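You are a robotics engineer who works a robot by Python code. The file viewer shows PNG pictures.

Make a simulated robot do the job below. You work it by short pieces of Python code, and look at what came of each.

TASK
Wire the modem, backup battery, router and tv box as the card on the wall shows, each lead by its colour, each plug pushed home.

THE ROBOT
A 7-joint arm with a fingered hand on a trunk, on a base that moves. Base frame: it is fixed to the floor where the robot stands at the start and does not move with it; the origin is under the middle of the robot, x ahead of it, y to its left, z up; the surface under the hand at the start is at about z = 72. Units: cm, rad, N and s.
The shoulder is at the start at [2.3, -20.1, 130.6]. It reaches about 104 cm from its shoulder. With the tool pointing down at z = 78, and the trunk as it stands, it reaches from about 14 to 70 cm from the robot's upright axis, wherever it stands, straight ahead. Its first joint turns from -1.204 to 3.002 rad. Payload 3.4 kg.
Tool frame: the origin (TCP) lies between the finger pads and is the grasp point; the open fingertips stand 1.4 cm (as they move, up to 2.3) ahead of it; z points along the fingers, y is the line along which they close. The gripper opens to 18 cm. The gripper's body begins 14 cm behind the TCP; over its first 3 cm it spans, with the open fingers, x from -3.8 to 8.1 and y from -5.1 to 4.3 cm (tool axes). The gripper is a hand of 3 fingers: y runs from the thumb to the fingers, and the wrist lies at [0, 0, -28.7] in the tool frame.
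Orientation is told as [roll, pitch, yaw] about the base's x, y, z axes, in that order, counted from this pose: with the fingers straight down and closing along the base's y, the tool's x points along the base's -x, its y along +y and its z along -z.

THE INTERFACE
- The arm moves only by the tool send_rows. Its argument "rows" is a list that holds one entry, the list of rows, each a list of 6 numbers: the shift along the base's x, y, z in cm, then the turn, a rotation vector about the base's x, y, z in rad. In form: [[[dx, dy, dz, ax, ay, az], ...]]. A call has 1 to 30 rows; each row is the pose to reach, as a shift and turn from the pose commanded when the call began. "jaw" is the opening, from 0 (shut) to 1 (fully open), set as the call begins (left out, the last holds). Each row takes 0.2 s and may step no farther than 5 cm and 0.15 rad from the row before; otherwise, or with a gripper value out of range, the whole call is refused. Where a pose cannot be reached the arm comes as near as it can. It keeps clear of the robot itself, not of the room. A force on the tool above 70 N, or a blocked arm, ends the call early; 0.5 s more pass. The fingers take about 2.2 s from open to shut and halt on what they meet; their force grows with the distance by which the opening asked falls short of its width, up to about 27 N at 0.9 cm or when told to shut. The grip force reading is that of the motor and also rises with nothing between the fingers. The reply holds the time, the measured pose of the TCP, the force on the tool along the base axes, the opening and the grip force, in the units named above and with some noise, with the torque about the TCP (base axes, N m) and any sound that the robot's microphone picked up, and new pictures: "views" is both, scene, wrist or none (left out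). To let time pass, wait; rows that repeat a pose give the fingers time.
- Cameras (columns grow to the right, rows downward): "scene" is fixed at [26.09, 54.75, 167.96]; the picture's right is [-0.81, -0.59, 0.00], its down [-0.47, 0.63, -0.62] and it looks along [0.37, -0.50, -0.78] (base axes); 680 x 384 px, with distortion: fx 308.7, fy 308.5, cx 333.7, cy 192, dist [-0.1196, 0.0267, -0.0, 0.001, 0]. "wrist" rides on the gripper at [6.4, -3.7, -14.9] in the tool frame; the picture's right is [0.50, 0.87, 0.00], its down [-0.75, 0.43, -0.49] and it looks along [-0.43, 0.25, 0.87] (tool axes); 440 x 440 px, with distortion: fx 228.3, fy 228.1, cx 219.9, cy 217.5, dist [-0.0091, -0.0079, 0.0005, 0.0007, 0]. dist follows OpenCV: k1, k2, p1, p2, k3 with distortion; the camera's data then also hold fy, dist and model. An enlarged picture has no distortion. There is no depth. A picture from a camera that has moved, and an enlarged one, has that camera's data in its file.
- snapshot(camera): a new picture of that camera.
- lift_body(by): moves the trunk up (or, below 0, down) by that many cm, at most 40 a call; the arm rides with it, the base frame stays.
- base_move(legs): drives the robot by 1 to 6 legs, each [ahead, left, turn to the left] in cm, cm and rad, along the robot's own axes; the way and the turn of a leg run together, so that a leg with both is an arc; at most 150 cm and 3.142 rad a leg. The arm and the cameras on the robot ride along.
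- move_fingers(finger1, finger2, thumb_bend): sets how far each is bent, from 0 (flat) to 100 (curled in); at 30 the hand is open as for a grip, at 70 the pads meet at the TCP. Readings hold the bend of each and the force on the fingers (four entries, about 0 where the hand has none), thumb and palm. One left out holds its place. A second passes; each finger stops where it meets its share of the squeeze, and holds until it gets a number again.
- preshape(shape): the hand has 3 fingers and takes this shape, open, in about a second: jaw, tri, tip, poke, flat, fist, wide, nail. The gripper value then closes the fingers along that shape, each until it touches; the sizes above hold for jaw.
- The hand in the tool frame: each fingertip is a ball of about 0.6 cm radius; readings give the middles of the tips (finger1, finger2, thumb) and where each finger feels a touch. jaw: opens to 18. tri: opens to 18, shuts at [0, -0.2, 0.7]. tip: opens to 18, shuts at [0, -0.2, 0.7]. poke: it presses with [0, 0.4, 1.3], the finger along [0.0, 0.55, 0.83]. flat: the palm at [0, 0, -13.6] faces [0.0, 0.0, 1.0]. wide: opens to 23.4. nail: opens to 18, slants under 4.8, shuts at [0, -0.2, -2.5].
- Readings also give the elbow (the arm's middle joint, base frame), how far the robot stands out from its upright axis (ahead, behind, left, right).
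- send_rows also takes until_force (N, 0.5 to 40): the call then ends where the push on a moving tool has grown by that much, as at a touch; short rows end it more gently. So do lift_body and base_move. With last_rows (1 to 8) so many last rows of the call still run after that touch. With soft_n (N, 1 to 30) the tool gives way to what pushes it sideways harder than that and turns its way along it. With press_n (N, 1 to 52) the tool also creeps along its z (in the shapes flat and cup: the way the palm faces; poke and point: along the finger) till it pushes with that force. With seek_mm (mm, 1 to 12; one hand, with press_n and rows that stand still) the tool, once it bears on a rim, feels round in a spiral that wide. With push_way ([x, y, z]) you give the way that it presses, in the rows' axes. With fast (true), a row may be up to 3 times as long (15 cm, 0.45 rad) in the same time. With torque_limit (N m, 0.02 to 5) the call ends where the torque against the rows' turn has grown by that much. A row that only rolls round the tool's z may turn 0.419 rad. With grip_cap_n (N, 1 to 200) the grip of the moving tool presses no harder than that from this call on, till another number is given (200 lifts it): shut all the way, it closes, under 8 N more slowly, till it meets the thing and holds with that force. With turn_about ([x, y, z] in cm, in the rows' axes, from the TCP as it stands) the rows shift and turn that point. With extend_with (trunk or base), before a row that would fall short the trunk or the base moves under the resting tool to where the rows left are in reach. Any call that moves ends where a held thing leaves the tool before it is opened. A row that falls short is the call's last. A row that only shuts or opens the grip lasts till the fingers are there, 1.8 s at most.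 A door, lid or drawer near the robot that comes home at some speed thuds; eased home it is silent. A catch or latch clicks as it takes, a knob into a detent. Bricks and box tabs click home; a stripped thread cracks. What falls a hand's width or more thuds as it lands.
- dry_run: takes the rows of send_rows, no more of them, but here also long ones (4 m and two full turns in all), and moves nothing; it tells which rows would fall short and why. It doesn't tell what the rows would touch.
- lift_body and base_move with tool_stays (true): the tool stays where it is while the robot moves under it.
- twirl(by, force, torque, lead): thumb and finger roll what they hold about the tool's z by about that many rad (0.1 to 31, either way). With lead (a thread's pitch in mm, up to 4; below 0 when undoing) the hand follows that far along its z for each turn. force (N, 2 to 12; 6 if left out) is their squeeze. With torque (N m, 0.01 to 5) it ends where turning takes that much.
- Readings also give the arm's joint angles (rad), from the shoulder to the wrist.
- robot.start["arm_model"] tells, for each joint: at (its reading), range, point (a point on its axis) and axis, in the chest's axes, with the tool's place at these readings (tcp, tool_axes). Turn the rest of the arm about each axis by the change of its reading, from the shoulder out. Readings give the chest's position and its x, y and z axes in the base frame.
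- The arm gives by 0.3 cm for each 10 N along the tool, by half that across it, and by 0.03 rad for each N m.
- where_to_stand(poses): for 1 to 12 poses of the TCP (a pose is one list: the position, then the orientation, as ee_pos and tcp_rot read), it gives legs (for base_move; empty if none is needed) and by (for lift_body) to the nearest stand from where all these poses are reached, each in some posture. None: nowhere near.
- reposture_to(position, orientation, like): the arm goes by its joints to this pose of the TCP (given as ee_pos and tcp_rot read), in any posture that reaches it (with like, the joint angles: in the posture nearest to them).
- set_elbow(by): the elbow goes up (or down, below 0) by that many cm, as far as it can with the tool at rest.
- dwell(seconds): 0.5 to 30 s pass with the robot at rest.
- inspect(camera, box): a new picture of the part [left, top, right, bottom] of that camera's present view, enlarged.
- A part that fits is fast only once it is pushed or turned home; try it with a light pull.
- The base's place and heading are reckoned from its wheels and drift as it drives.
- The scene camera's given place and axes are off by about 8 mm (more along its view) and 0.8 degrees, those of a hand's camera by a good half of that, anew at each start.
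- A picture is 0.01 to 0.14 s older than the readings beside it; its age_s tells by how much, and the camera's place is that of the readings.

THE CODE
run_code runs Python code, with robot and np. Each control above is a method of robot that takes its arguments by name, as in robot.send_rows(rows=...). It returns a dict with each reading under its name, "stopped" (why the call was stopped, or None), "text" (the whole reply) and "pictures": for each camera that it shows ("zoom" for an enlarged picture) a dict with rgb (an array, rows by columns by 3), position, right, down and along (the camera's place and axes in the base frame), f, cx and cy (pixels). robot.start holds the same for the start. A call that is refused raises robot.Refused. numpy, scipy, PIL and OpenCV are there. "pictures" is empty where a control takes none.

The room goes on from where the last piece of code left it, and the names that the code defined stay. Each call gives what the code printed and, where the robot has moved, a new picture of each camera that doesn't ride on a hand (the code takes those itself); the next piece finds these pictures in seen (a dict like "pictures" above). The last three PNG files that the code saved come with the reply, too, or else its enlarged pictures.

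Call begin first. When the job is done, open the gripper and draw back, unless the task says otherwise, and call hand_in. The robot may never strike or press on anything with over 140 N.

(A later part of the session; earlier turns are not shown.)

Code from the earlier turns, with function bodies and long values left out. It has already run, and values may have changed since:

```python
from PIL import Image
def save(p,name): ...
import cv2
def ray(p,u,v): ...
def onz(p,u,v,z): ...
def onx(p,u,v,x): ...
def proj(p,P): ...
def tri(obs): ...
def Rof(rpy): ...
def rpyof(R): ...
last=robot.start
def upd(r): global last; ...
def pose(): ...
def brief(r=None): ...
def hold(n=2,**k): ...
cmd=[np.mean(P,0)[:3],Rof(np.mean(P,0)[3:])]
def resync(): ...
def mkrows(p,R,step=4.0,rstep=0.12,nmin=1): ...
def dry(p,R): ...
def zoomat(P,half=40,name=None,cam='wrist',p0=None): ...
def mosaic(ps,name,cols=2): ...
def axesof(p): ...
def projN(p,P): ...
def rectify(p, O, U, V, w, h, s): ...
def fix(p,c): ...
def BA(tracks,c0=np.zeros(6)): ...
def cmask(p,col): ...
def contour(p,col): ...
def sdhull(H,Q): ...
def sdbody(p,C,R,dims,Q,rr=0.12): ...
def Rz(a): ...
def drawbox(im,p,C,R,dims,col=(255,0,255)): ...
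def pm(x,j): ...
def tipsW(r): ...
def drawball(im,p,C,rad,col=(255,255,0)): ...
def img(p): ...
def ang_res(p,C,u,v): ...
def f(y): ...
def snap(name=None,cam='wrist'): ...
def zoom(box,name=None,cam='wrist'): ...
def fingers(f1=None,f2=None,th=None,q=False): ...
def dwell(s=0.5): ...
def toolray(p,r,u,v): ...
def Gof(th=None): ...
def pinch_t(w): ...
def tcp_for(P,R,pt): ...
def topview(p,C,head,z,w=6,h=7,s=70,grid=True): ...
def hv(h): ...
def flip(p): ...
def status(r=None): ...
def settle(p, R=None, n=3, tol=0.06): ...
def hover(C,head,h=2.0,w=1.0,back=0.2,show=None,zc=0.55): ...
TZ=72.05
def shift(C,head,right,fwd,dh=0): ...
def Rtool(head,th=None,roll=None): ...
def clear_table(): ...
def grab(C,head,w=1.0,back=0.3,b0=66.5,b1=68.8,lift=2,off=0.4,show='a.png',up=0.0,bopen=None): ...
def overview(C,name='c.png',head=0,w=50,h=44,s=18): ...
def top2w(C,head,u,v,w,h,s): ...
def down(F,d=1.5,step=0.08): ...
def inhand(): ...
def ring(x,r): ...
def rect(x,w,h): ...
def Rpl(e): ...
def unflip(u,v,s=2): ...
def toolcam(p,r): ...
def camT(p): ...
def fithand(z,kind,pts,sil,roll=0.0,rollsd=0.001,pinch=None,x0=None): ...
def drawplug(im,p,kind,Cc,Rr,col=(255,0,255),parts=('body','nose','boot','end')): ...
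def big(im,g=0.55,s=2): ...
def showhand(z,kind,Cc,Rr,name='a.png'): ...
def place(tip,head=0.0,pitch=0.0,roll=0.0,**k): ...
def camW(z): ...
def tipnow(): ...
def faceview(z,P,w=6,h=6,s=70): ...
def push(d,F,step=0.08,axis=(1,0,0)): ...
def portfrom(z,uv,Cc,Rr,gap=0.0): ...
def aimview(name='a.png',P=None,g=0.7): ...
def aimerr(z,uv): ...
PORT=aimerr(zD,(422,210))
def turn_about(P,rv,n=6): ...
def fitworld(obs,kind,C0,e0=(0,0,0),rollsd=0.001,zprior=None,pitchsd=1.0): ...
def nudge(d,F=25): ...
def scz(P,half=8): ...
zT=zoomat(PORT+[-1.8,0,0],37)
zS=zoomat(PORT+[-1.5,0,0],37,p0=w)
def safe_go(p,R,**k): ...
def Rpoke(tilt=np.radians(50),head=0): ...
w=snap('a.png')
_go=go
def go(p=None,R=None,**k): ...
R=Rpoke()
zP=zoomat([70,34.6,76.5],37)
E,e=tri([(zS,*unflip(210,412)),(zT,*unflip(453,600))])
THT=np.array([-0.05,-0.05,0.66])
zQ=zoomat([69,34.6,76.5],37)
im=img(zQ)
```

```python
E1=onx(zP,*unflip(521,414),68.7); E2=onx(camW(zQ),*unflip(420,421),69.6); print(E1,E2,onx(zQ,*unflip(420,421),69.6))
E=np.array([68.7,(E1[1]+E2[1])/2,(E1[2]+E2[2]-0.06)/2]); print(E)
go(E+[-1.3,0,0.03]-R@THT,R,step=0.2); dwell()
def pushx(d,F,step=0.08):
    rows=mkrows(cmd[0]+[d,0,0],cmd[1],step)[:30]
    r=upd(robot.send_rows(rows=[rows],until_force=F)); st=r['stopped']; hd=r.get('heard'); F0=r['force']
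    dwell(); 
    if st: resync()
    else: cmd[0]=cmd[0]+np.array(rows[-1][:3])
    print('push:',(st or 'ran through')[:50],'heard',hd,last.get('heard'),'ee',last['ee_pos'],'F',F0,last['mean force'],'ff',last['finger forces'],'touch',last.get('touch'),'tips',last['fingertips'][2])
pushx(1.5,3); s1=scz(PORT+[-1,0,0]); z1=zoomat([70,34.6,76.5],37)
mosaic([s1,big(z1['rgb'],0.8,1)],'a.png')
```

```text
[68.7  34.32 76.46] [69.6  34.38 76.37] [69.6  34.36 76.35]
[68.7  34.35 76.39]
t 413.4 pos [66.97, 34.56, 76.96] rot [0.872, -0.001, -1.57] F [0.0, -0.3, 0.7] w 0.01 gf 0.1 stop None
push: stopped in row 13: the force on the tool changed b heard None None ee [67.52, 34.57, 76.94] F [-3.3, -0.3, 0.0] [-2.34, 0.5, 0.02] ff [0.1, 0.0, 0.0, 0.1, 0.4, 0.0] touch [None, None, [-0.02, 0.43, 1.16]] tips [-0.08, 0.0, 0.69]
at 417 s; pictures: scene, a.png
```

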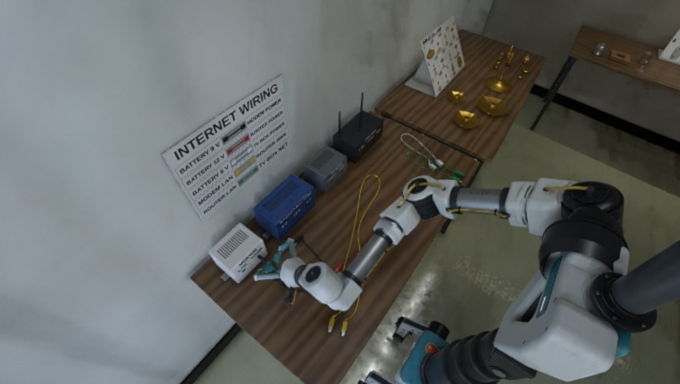

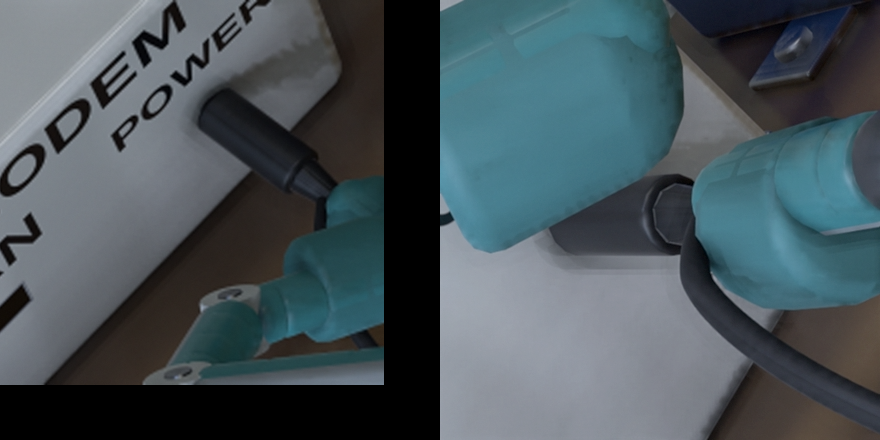

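```python
ss=[s1]
for i in range(5):
    h=nudge([0.16,0,0]); ss.append(scz(PORT+[-1,0,0]))
    if last['mean force'][0]<-12 or (h and 'stopp' in h): break
go(cmd[0]+[-2,0,0],step=0.4,quiet=True); dwell(); ss.append(scz(PORT+[-1,0,0]))
mosaic([cv2.resize(s[40:232,140:332],None,fx=2,fy=2,interpolation=cv2.INTER_CUBIC) for s in ss],'a.png',4)
```

```text
cmd [67.68 34.57 76.94] ee [67.55, 34.49, 76.96] F [-4.53, 0.61, 0.29] ff 0.1 0.8 heard None touch [None, [-0.04, 0.36, 1.1]]
cmd [67.84 34.57 76.94] ee [67.63, 34.46, 76.94] F [-5.97, -0.11, 0.28] ff 0.1 1.5 heard None touch [None, [0.02, 0.29, 1.17]]
cmd [68.   34.57 76.94] ee [67.86, 34.54, 76.91] F [-8.61, 0.26, 0.09] ff 0.1 2.8 heard None touch [None, [0.02, 0.35, 1.01]]
cmd [68.16 34.57 76.94] ee [67.69, 34.64, 76.97] F [-9.69, 0.52, 0.31] ff 0.0 3.9 heard None touch [None, [0.0, 0.35, 1.04]]
cmd [68.32 34.57 76.94] ee [67.75, 34.64, 76.9] F [-11.18, 0.33, 0.88] ff 0.1 4.1 heard None touch [None, [0.01, 0.28, 1.02]]
at 426 s; pictures: scene, a.png
```

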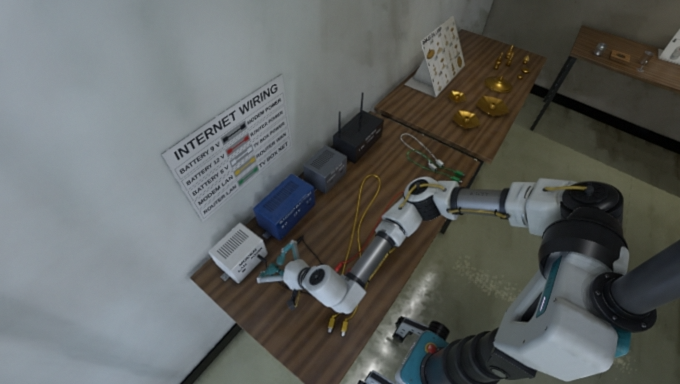

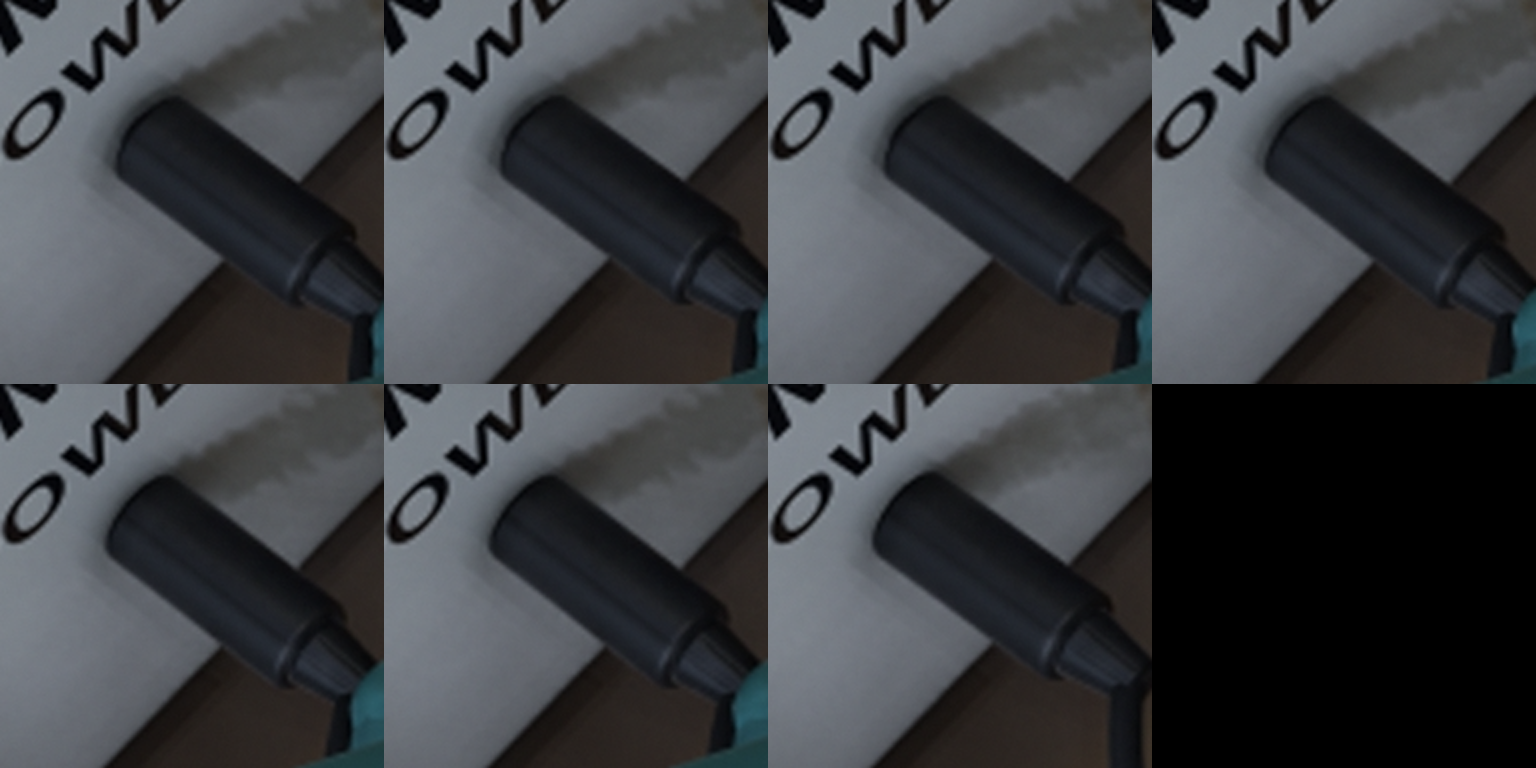

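```python
go(cmd[0]+[1.2,0,0],step=0.4,quiet=True)
pushx(1.6,15); s_a=scz(PORT+[-1,0,0])
go(cmd[0]+[-2.5,0,0],step=0.4,quiet=True); dwell(); s_b=scz(PORT+[-1,0,0])
mosaic([cv2.resize(s[40:232,140:332],None,fx=2,fy=2,interpolation=cv2.INTER_CUBIC) for s in (ss[-1],s_a,s_b)],'a.png',3)
go(cmd[0]+[-4,0,8],step=1.5,quiet=True)
safe_go([57,22,87],Rtool(0,np.radians(5),0),step=2)
fingers(45,30,45,q=True); dwell(1)
w=overview([58,22],'b.png',w=36,h=36,s=24)
```

```text
push: stopped in row 15: the force on the tool changed b heard None None ee [67.81, 34.64, 76.82] F [-8.1, -2.0, -0.9] [-7.3, -0.22, -1.14] ff [0.1, 0.0, 0.0, 0.0, 5.3, 0.0] touch [None, None, [-0.03, 0.39, 1.12]] tips [0.09, 0.07, 0.73]
t 438.4 pos [57.24, 21.85, 87.17] rot [0.05, -0.081, -0.525] F [-0.6, 0.1, 0.1] w 0.01 gf 0.1 stop None
at 441 s; pictures: scene, a.png, b.png
```

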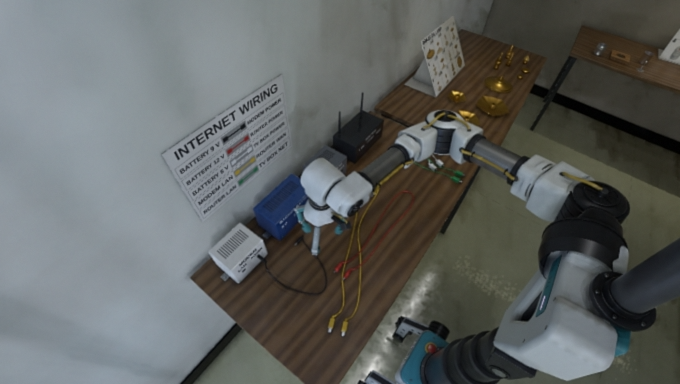

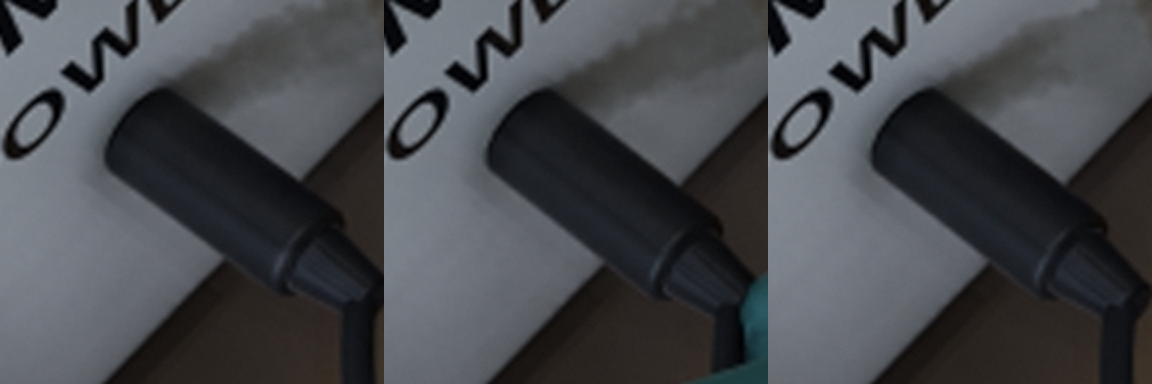

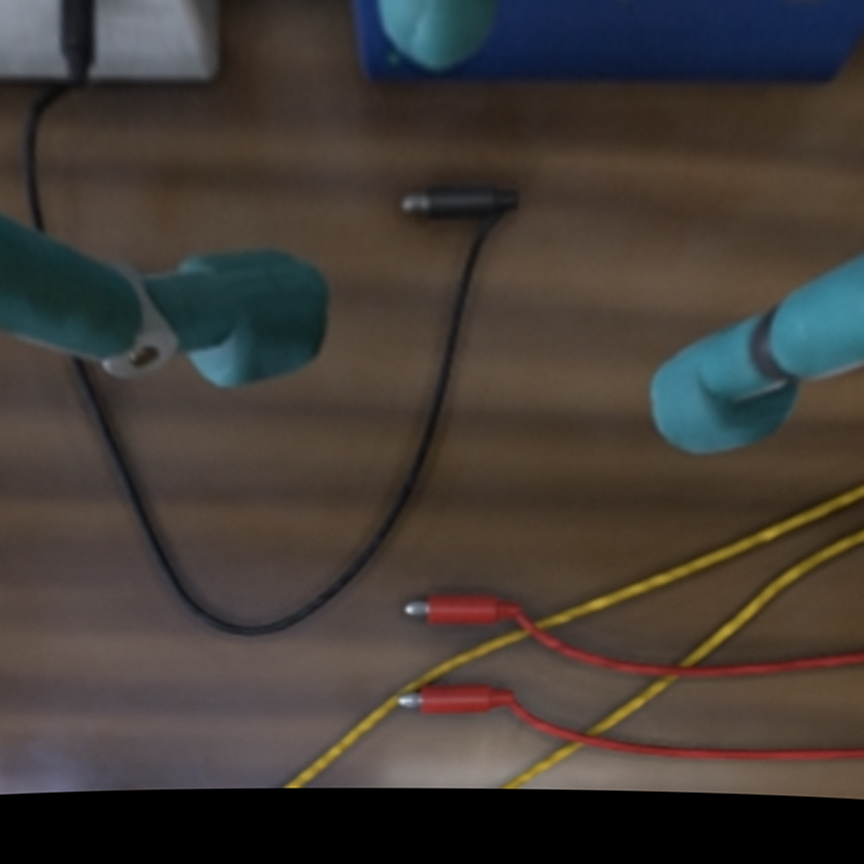

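```python
K1=top2w([58,22],0,462,203,36,36,24); print(K1)
upd(robot.preshape(shape='poke')); dwell(1)
def Rhook(head=0,lean=np.radians(33)):
    # thumb link upright; its pad faces against 'head'
    a=np.array([0,-np.cos(lean),np.sin(lean)]); u=np.array([0,-np.sin(lean),-np.cos(lean)]); G=np.array([a,np.cross(u,a),u]).T
    return Rz(head)@G.T
R=Rhook(); print(rpyof(R))
safe_go(np.array([64,20.5,82])-R@THT,R,step=2,quiet=True)
safe_go(np.array([69.6,20.4,76])-R@THT,R,step=1); dwell(); print(tipsW(last),last['joint angles'])
snap('a.png'); zoomat([68,21,74],20,'b.png',cam='scene')
```

```text
[67.54 20.75 72.65]
[-0.58  0.    1.57]
t 449.4 pos [69.4, 20.14, 76.63] rot [-0.57, -0.007, 1.574] F [0.1, 0.2, 0.2] w 0.0 gf 0.0 stop None
[[66.23 18.82 80.1 ]
 [66.18 21.39 80.19]
 [69.84 20.1  75.86]] [1.525, 0.367, -2.065, 1.714, 0.714, -1.068, -1.391]
at 450 s; pictures: scene, a.png, b.png
```

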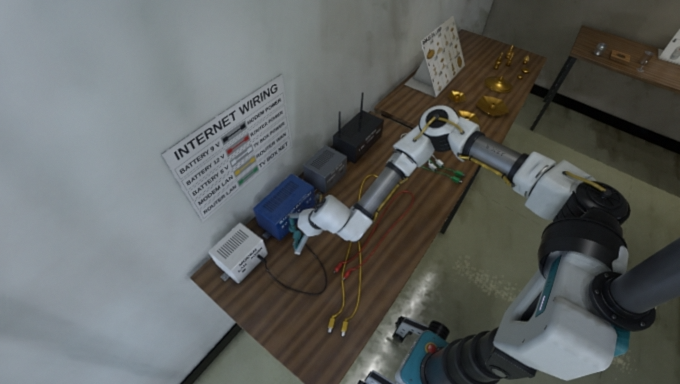

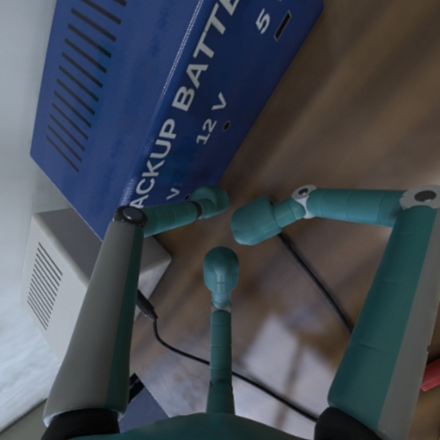

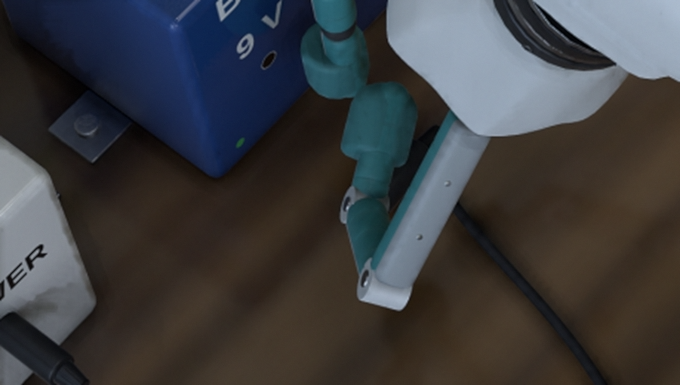

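```python
go(cmd[0]+[0,0.3,-2.3],step=0.4,until_force=3,quiet=True)
down(2.5,1.5); status(); print(tipsW(last)[2])
go(cmd[0]+[0,0,0.2],nmin=2,quiet=True); dwell(); status()
go(cmd[0]+[-4,0,0],step=0.3,until_force=4); s1=zoomat([65,21,73],20,cam='scene')
go(cmd[0]+[-4.5,0,0],step=0.3,until_force=4); 
go(cmd[0]+[0.7,0,0],quiet=True); go(cmd[0]+[0,0,10],step=1.5,quiet=True)
safe_go([57,22,87],Rtool(0,np.radians(5),0),step=2)
fingers(45,30,45,q=True); dwell(1)
save(s1,'a.png'); w=overview([58,22],'b.png',w=36,h=36,s=24)
```

```text
pos [69.41, 20.49, 73.09] F [0.41, -0.02, 1.86] tips [[1.28, 0.79, -4.68], [-1.29, 0.79, -4.76], [0.03, 0.03, 0.65]] bend [75.0, 74.0, 70.0] ff [0.0, 0.0, 0.0, 0.1, 1.8, 0.0] touch [None, None, [0.11, 0.01, 1.39]] snd []
[69.74 20.47 72.53]
pos [69.41, 20.42, 73.44] F [-0.23, 0.2, 0.46] tips [[1.28, 0.79, -4.68], [-1.29, 0.79, -4.76], [0.03, 0.03, 0.65]] bend [75.0, 74.0, 70.0] ff [0.1, 0.0, 0.0, 0.0, 0.0, 0.1] touch None snd []
t 461.5 pos [65.33, 20.5, 73.42] rot [-0.572, -0.009, 1.576] F [-0.3, -0.2, 0.4] w 0.0 gf 0.0 stop None
t 465.0 pos [61.04, 20.55, 73.37] rot [-0.572, -0.009, 1.574] F [0.8, 0.1, 0.0] w 0.0 gf 0.1 stop None
t 472.5 pos [57.08, 22.05, 87.09] rot [0.046, -0.068, -0.522] F [-1.1, -0.2, 0.7] w 0.0 gf 0.1 stop None
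at 475 s; pictures: scene, a.png, b.png
```

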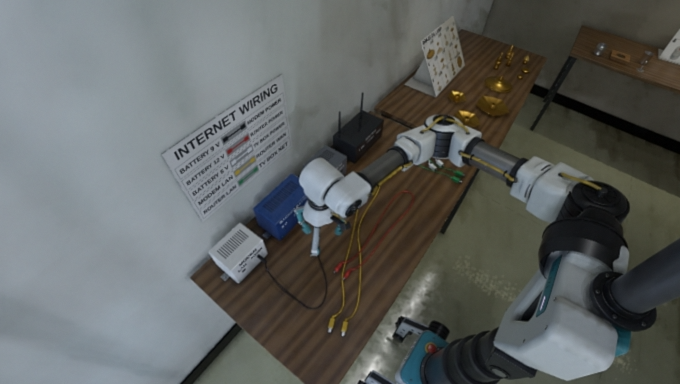

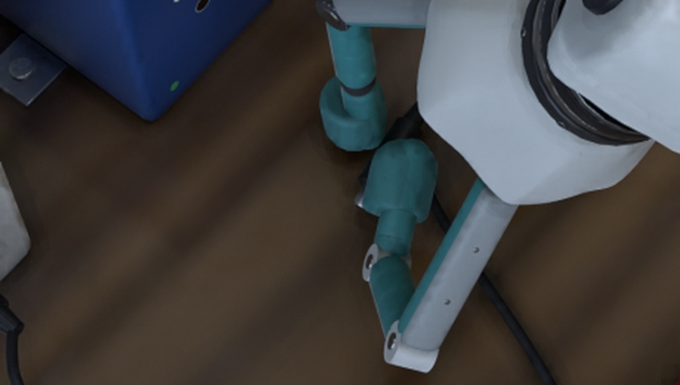

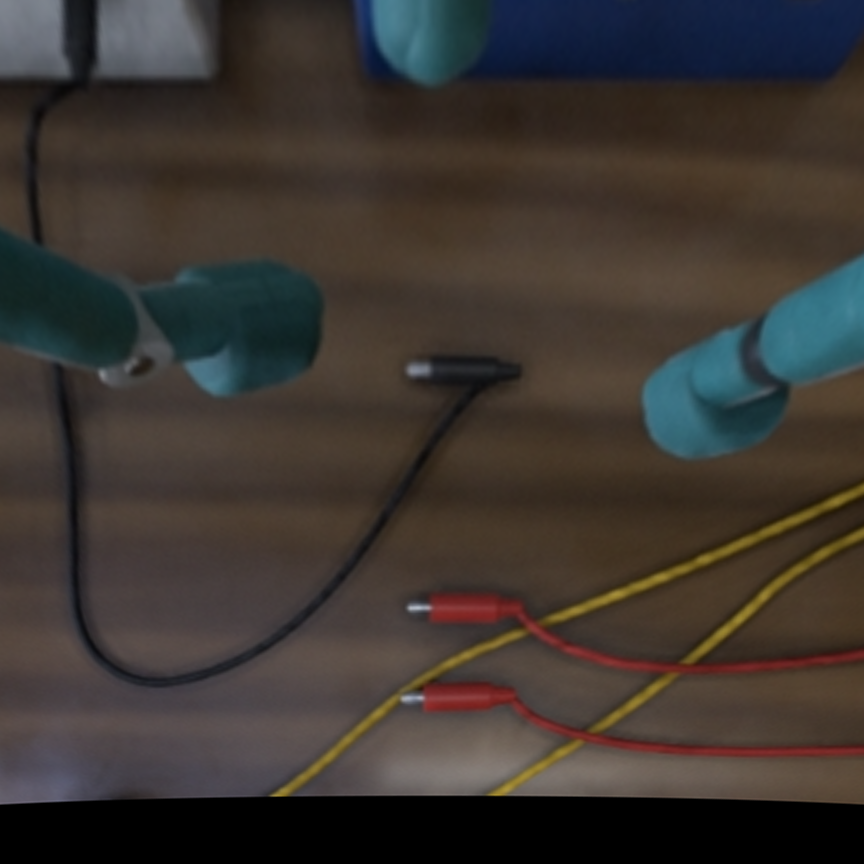

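```python
def sweep(path,head=0,h=0.12,F=4):
    if last['shape']!='poke': upd(robot.preshape(shape='poke')); dwell(1)
    R=Rhook(head); p0=np.array([*path[0],TZ+0.6])
    if safe_go(p0+[0,0,7]-R@THT,R,step=2,quiet=True) is None: return
    go(p0+[0,0,0.8]-R@THT,R,step=0.7,until_force=3,quiet=True); down(2.5,1.6); print('tip at touch',tipsW(last)[2])
    go(cmd[0]+[0,0,h],nmin=2,quiet=True); dwell(); clear_table(); z=cmd[0][2]
    for q in path[1:]:
        p=np.array([*q,0])-R@THT; p[2]=z; go(p,R,step=0.3,until_force=F)
    d=np.array(path[-2])-np.array(path[-1]); d=d/np.linalg.norm(d)
    go(cmd[0]+[0.5*d[0],0.5*d[1],0.2],quiet=True); go(cmd[0]+[0,0,9],step=1.5,quiet=True)
def look(C,name='b.png',w=36,h=36,s=24,z=87):
    safe_go([min(C[0]-1,58),C[1],z],Rtool(0,np.radians(5),0),step=2,quiet=True)
    fingers(42,30,42,q=True); dwell(1)
    return overview(C,name,w=w,h=h,s=s)
sweep([(58.5,23.5),(57.3,17.3)])
w=look([58,22])
```

```text
tip at touch [58.66 23.5  72.66]
t 494.9 pos [56.87, 17.25, 73.27] rot [-0.571, 0.0, 1.577] F [0.7, -1.0, -0.3] w 0.0 gf 0.0 stop None
at 504 s; pictures: scene, b.png
```

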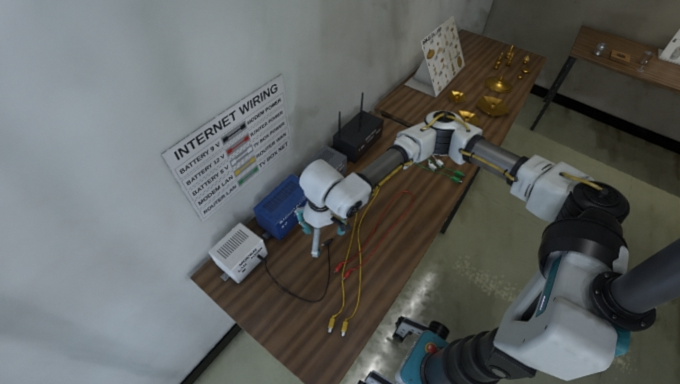

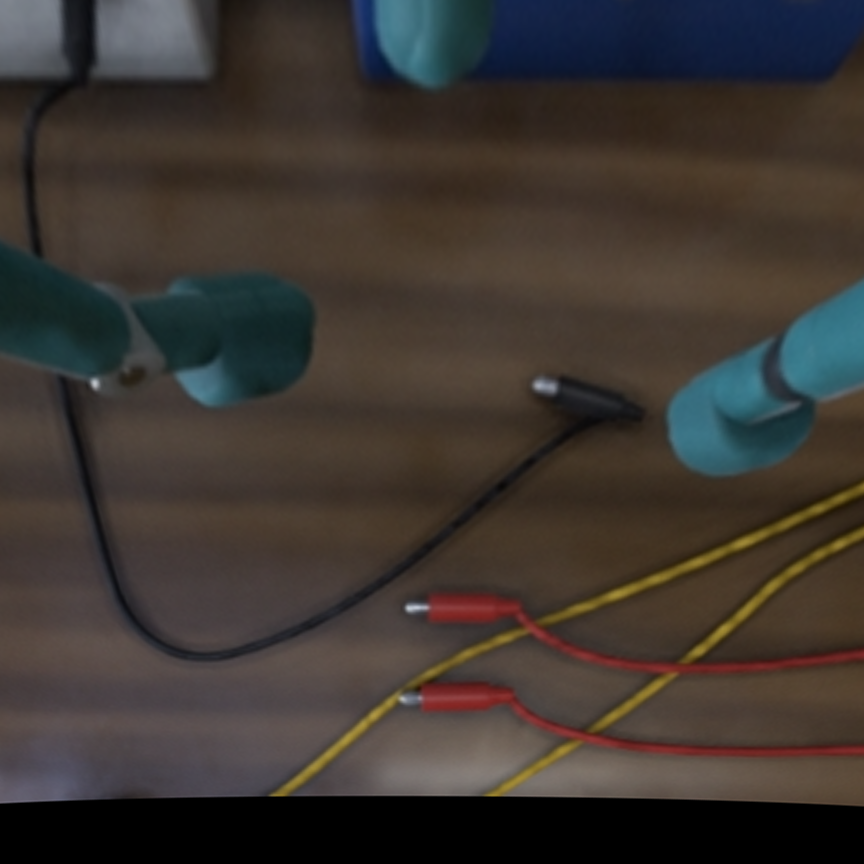

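```python
sweep([(58.1,17.3),(60.0,17.1),(61.3,16.4),(62.0,15.5)])
w=look([58,22])
```

```text
tip at touch [57.98 17.44 72.59]
t 519.6 pos [59.57, 16.93, 73.23] rot [-0.577, 0.001, 1.57] F [-0.4, -0.5, 0.8] w 0.0 gf 0.1 stop None
t 521.2 pos [61.13, 16.23, 73.15] rot [-0.577, 0.003, 1.57] F [0.3, -0.4, -0.2] w 0.0 gf 0.0 stop None
t 522.5 pos [61.52, 15.38, 73.23] rot [-0.577, 0.001, 1.57] F [-0.5, -0.1, -0.6] w 0.0 gf 0.1 stop None
at 532 s; pictures: scene, b.png
```

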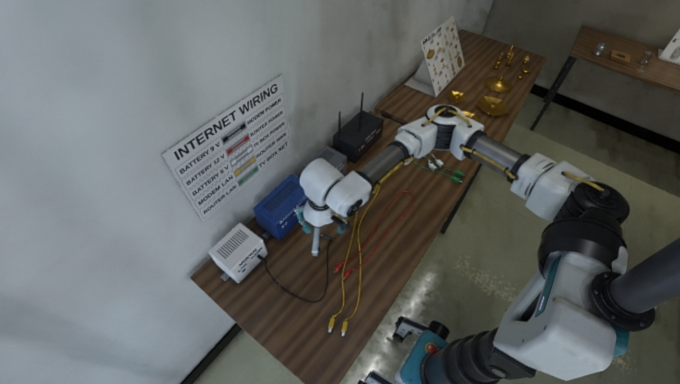

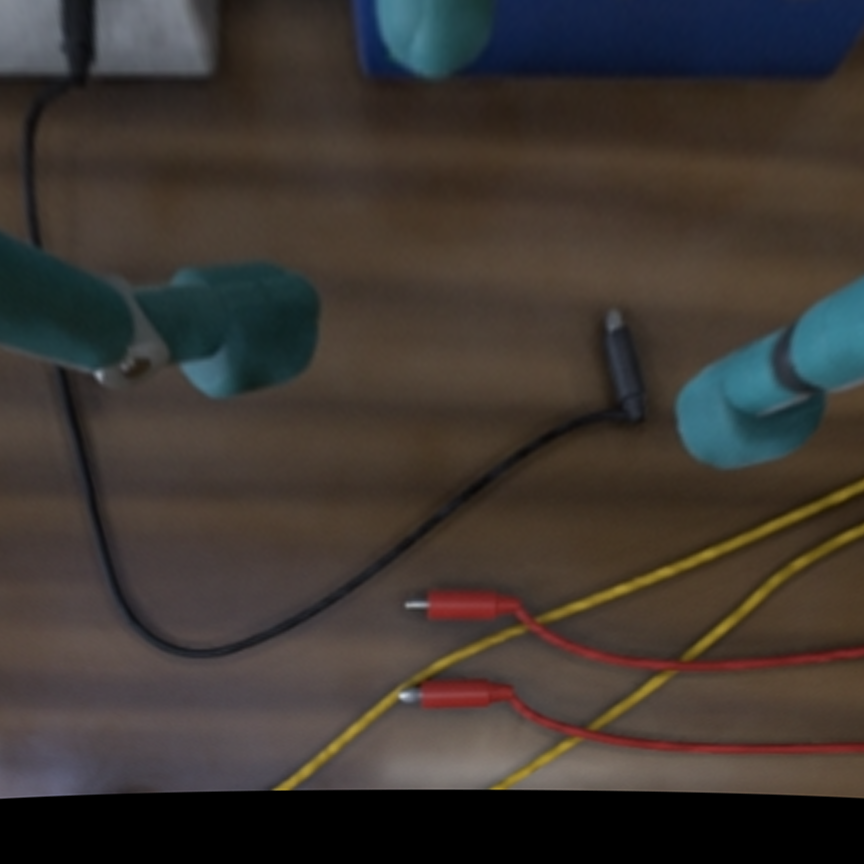

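```python
def ends(Cv,uvB,uvT,w=36,h=36,s=24,f=0.5):
    A=top2w(Cv,0,*uvB,w,h,s); B=top2w(Cv,0,*uvT,w,h,s); return A+(B-A)*f,np.arctan2(*(B-A)[[1,0]])
C,head=ends([58,22],(636,420),(613,311)); C[0]-=0.2; print(C,head)
fingers(64.5,40,65,q=True)
R=Rtool(head); safe_go(tcp_for(C+[0,0,6],R,pinch_t(1)),R,step=2,quiet=True)
z=hover(C,head,h=2.5,show='a.png'); print(tipsW(last))
```

```text
[60.57 13.98 72.65] 0.20795854725293397
[[59.64 15.42 74.86]
 [67.42 15.44 78.69]
 [60.46 12.25 75.02]]
at 536 s; pictures: scene, a.png
```

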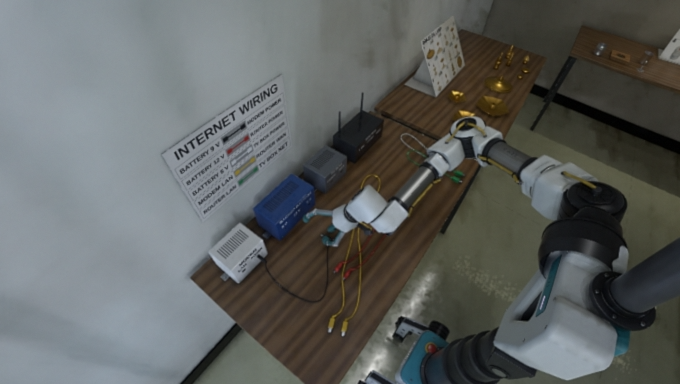

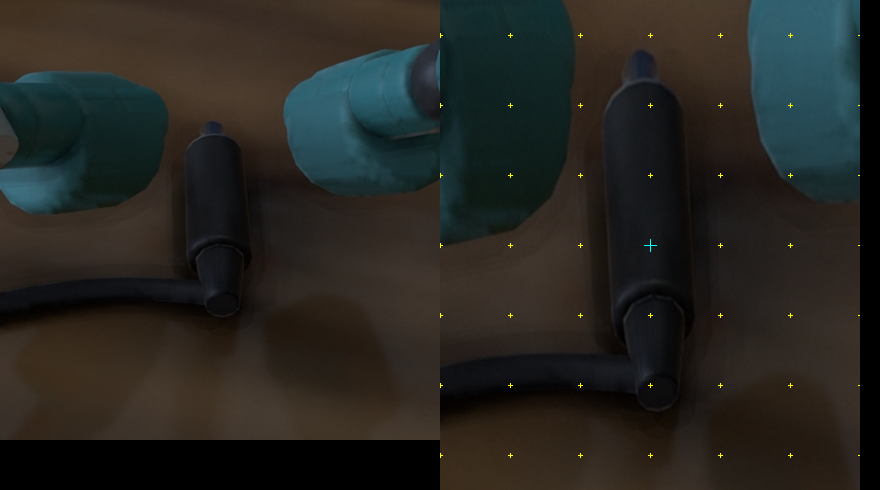

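```python
C,head=shift(C,head,0.0,0.22,0.05)
grab(C,head,back=0.25,b0=66.8,b1=68.9,lift=1.5)
```

```text
pos [60.74, 14.04, 73.79] F [0.85, 0.2, 2.36] tips [[1.49, 0.65, 0.74], [-6.43, 3.71, 0.77], [-0.04, -1.31, 0.7]] bend [66.0, 40.0, 67.0] ff [3.0, 0.1, 0.1, 0.0, 0.0, 0.1] touch [[1.62, 0.35, 1.34], None, None] snd []
pos [60.73, 14.03, 73.82] F [-0.05, -0.03, 0.2] tips [[1.3, 0.69, 0.83], [-6.43, 3.71, 0.77], [-0.04, -1.31, 0.7]] bend [66.0, 40.0, 67.0] ff [0.0, 0.1, 0.0, 0.0, 0.0, 0.0] touch None snd []
[[60.11, 15.12, 72.69], [60.81, 12.83, 72.95]]
pos [60.74, 14.03, 73.8] F [-0.07, 0.01, 0.02] tips [[1.03, 0.58, 0.63], [-6.43, 3.71, 0.77], [-0.01, -0.95, 0.61]] bend [68.0, 40.0, 68.0] ff [6.2, 0.0, 0.0, 0.0, 5.7, 0.0] touch [[0.9, 0.2, 0.82], None, [0.31, -0.76, 0.84]] snd []
[[60.24, 14.92, 72.93], [60.83, 13.17, 73.07]]
pos [60.78, 14.18, 75.3] F [-0.27, 0.0, 0.14] tips [[1.03, 0.58, 0.63], [-6.43, 3.71, 0.77], [-0.01, -0.95, 0.61]] bend [68.0, 40.0, 68.0] ff [5.9, 0.0, 0.0, 0.1, 5.8, 0.0] touch [[0.88, 0.25, 0.68], None, [0.28, -0.74, 0.79]] snd []
at 550 s; pictures: scene, a.png
```

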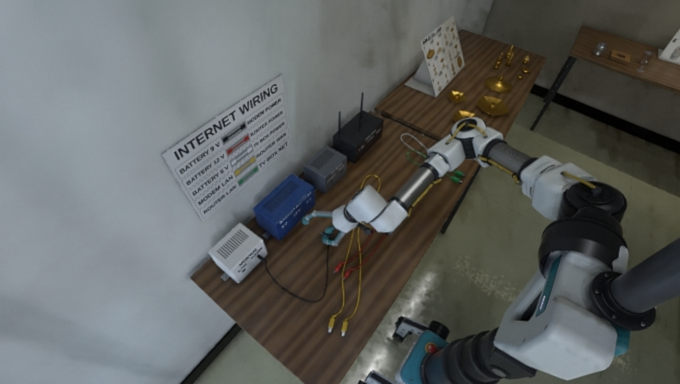

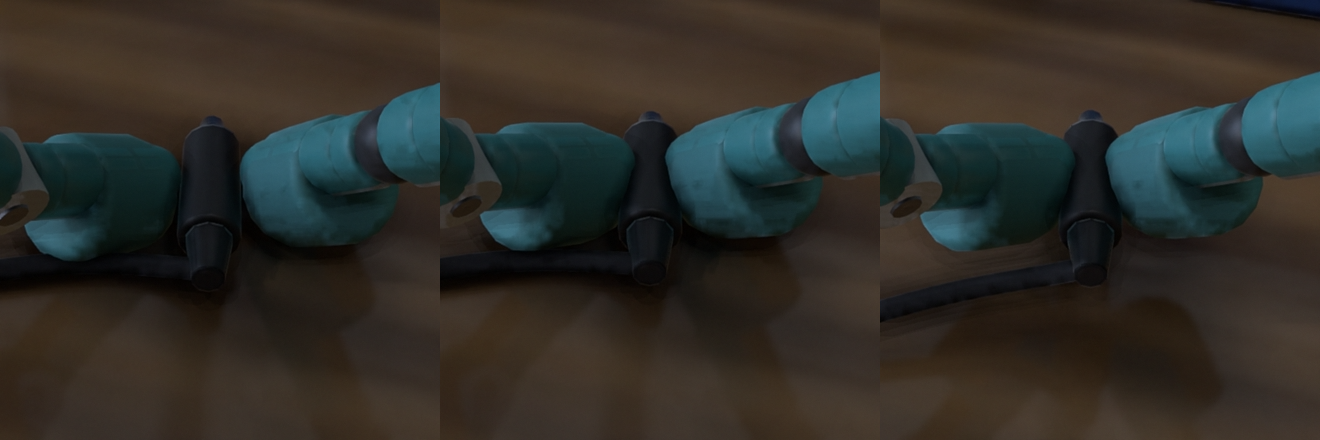

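```python
z0=inhand()
go(tcp_for([57.5,18,74.2],Rtool(0),pinch_t(1)),Rtool(0),step=0.7,quiet=True)
fingers(None,0,None,q=True); dwell(2); status()
z1=inhand()
mosaic([big(z0['rgb']),big(z1['rgb'])],'a.png')
```

```text
pos [57.69, 17.91, 75.17] F [0.08, -0.14, 0.01] tips [[0.89, 0.54, 0.65], [-11.83, 6.91, -1.45], [0.05, -0.85, 0.7]] bend [68.0, 0.0, 69.0] ff [0.0, 0.0, 0.0, 0.1, 0.0, 0.1] touch None snd []
at 555 s; pictures: scene, a.png
```

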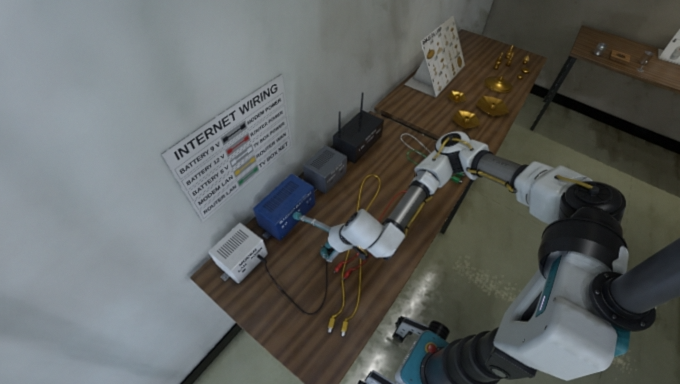

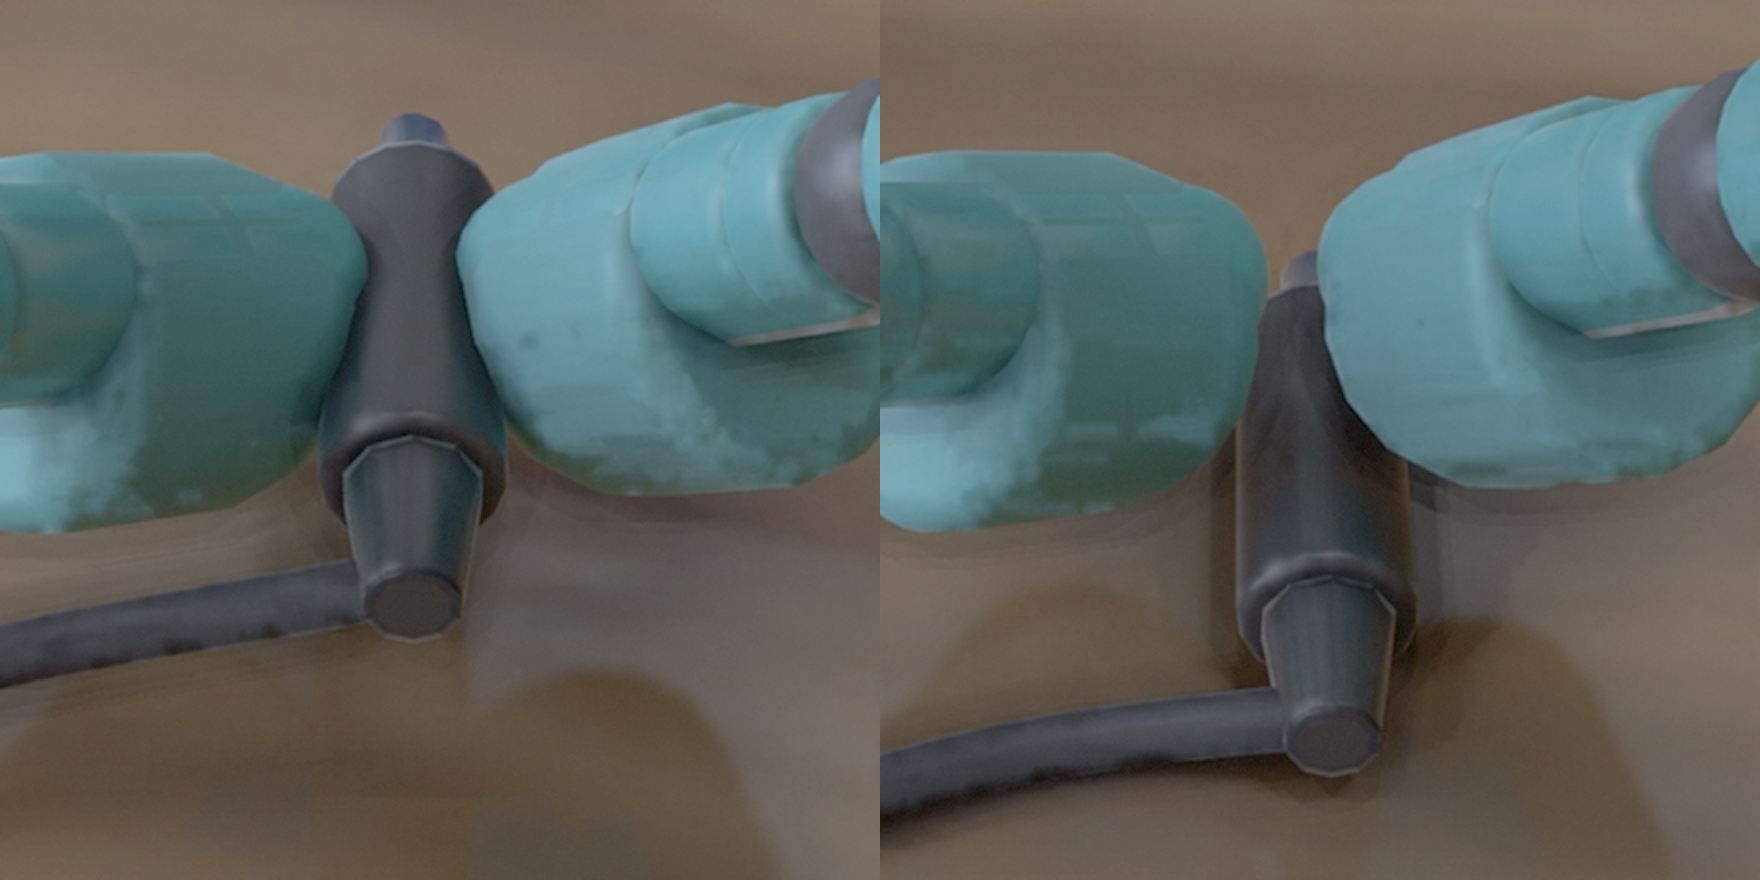

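```python
fingers(64.5,None,65,q=True)
C=np.array([57.7,17.9,TZ+0.6]); head=0
z=hover(C,head,h=2.5,show='a.png'); print(tipsW(last))
```

```text
[[57.24 19.7  74.88]
 [69.29 18.35 83.48]
 [57.28 16.49 75.04]]
at 557 s; pictures: scene, a.png
```

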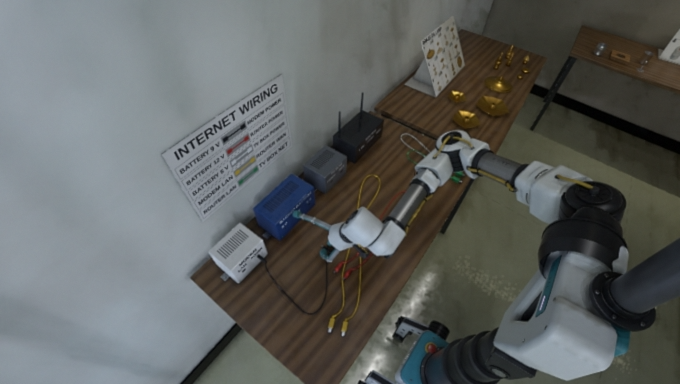

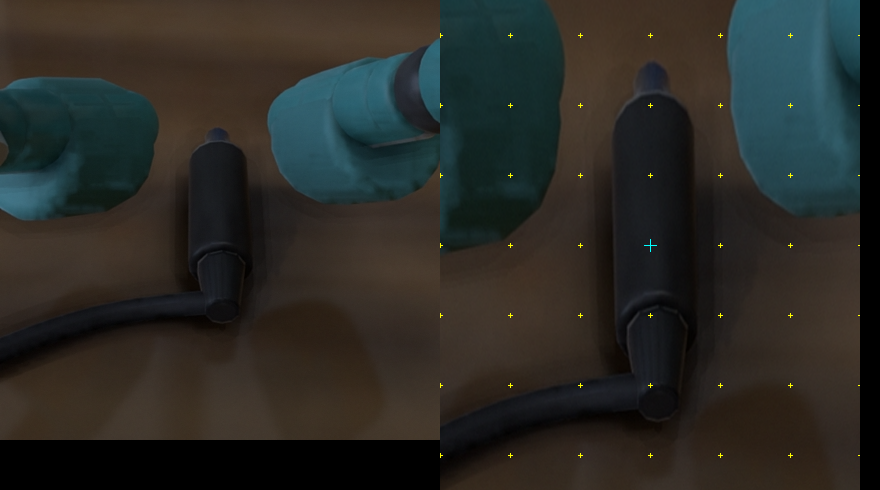

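```python
C,head=shift(C,head,0.05,0.07,0.015)
grab(C,head,back=0.25,b0=66.8,b1=69.0,lift=1.5)
z1=inhand(); Image.fromarray(big(z1['rgb'])).save('b.png')
```

```text
pos [57.89, 17.77, 73.83] F [0.5, -0.33, 2.41] tips [[1.54, 0.78, 0.64], [-11.83, 6.91, -1.45], [-0.03, -1.32, 0.65]] bend [65.0, 0.0, 67.0] ff [2.3, 0.1, 0.0, 0.0, 0.0, 0.1] touch [[1.71, 0.47, 1.42], None, None] snd []
STOP stopped in row 2: the held thing left the tool; the commanded pose is now the measured one
pos [57.87, 17.85, 73.78] F [-0.03, -0.13, 0.4] tips [[1.27, 0.8, 0.8], [-11.83, 6.91, -1.45], [0.01, -1.34, 0.71]] bend [67.0, 0.0, 67.0] ff [0.1, 0.0, 0.0, 0.1, 0.0, 0.1] touch None snd []
[[57.59, 19.14, 72.71], [57.61, 16.66, 72.88]]
pos [57.91, 17.73, 73.95] F [0.51, 0.47, 3.79] tips [[0.3, 0.76, 0.75], [-11.83, 6.91, -1.45], [0.06, -1.21, 0.88]] bend [70.0, 0.0, 69.0] ff [2.0, 0.1, 0.0, 0.0, 2.5, 0.1] touch [[0.33, 0.28, 0.96], None, [0.18, -0.84, 1.01]] snd []
[[58.34, 18.52, 73.31], [57.74, 16.67, 72.9]]
STOP stopped in row 3: the held thing left the tool; the commanded pose is now the measured one
pos [57.91, 17.77, 73.94] F [-0.24, 0.0, 0.45] tips [[0.7, 0.4, 0.7], [-11.83, 6.91, -1.45], [-0.02, -1.2, 0.79]] bend [69.0, 0.0, 68.0] ff [0.1, 0.1, 0.1, 0.1, 0.0, 0.0] touch None snd []
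at 572 s; pictures: scene, a.png, b.png
```

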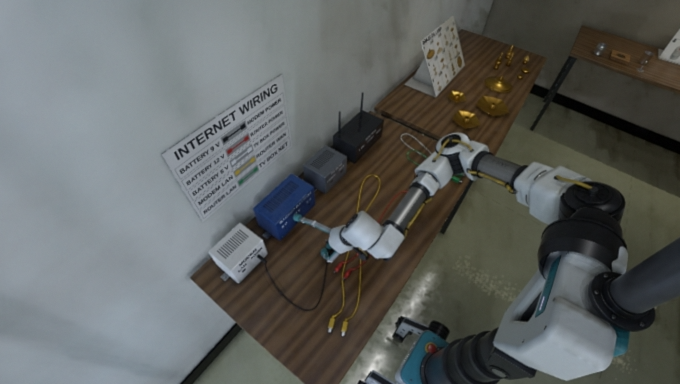

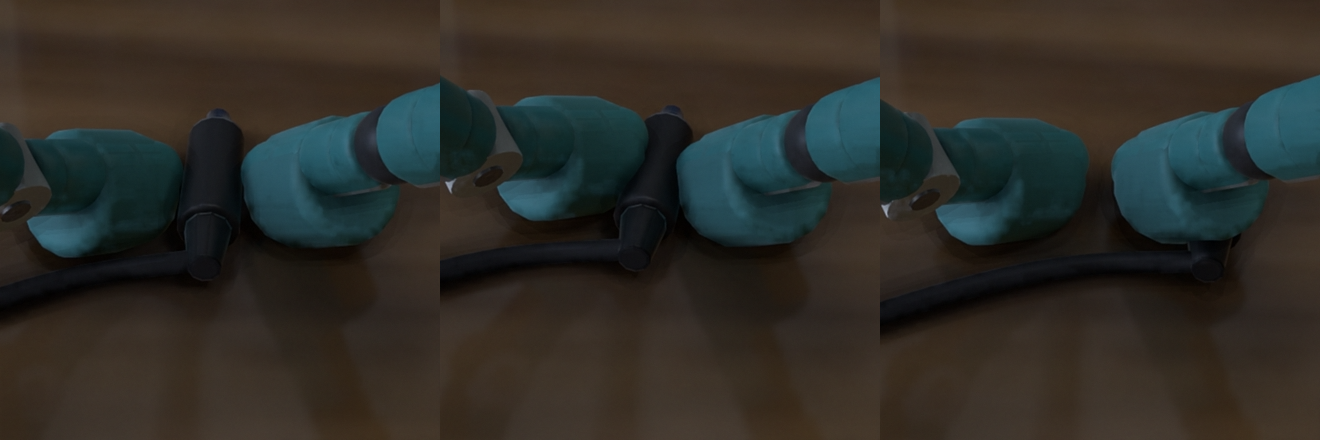

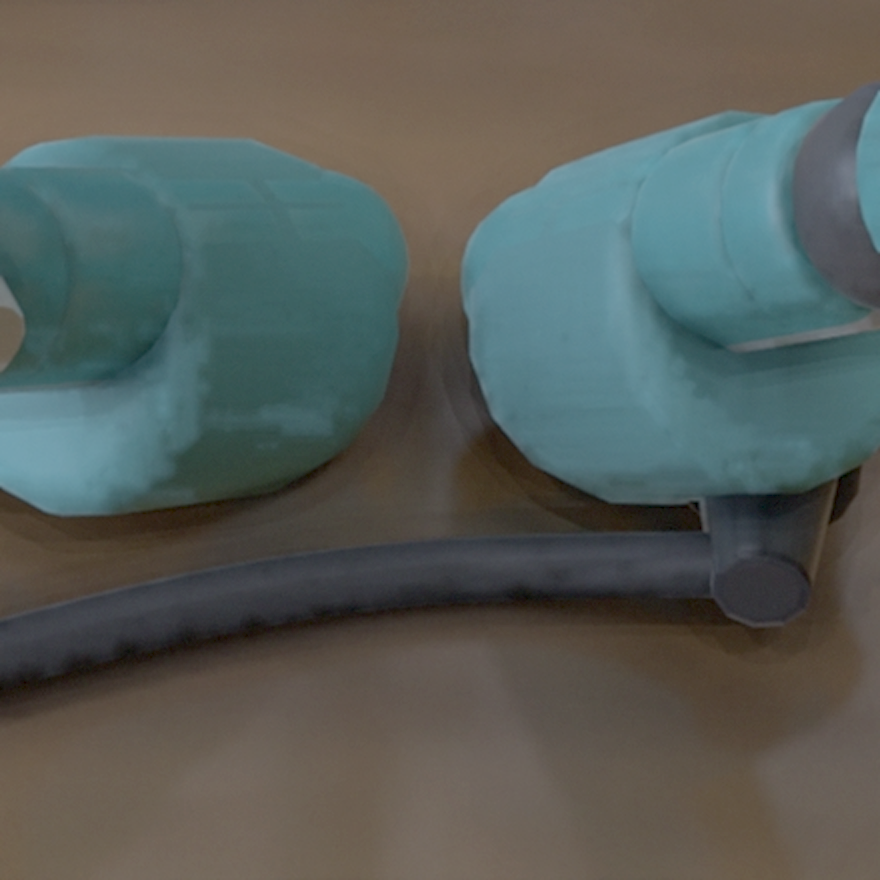

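```python
fingers(64.5,None,65,q=True); resync(); go(cmd[0]+[0,0,2.5],step=0.5,quiet=True)
C,head=shift(C,head,2.1,0.2,0)
z=hover(C,head,h=2.5,show='a.png')
```

```text
at 576 s; pictures: scene, a.png
```

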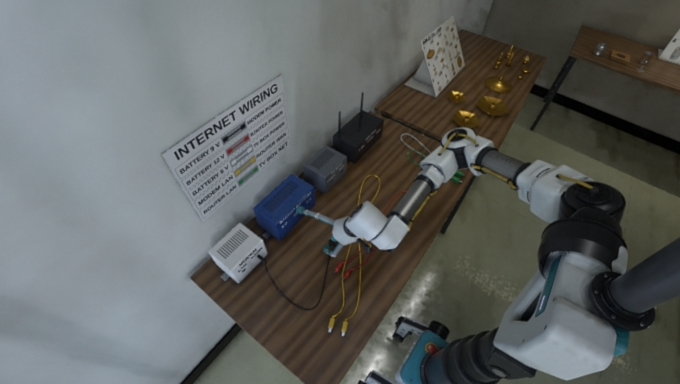

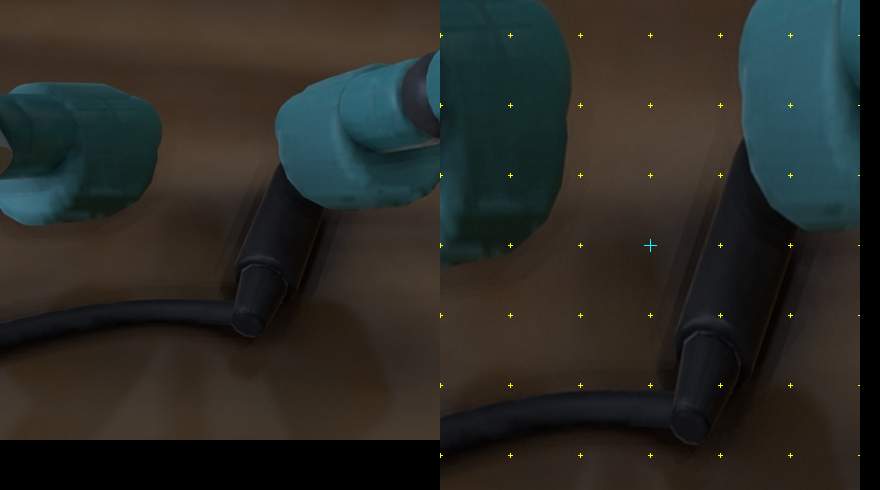

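```python
C,head=shift(C,head,1.35,-0.37,-0.34)
z=hover(C,head,h=2.5,show='a.png'); print(C,head,tipsW(last))
```

```text
[57.65 14.4  72.65] -0.325 [[57.45 16.15 74.86]
 [68.51 10.96 83.45]
 [56.48 13.03 75.02]]
at 578 s; pictures: scene, a.png
```

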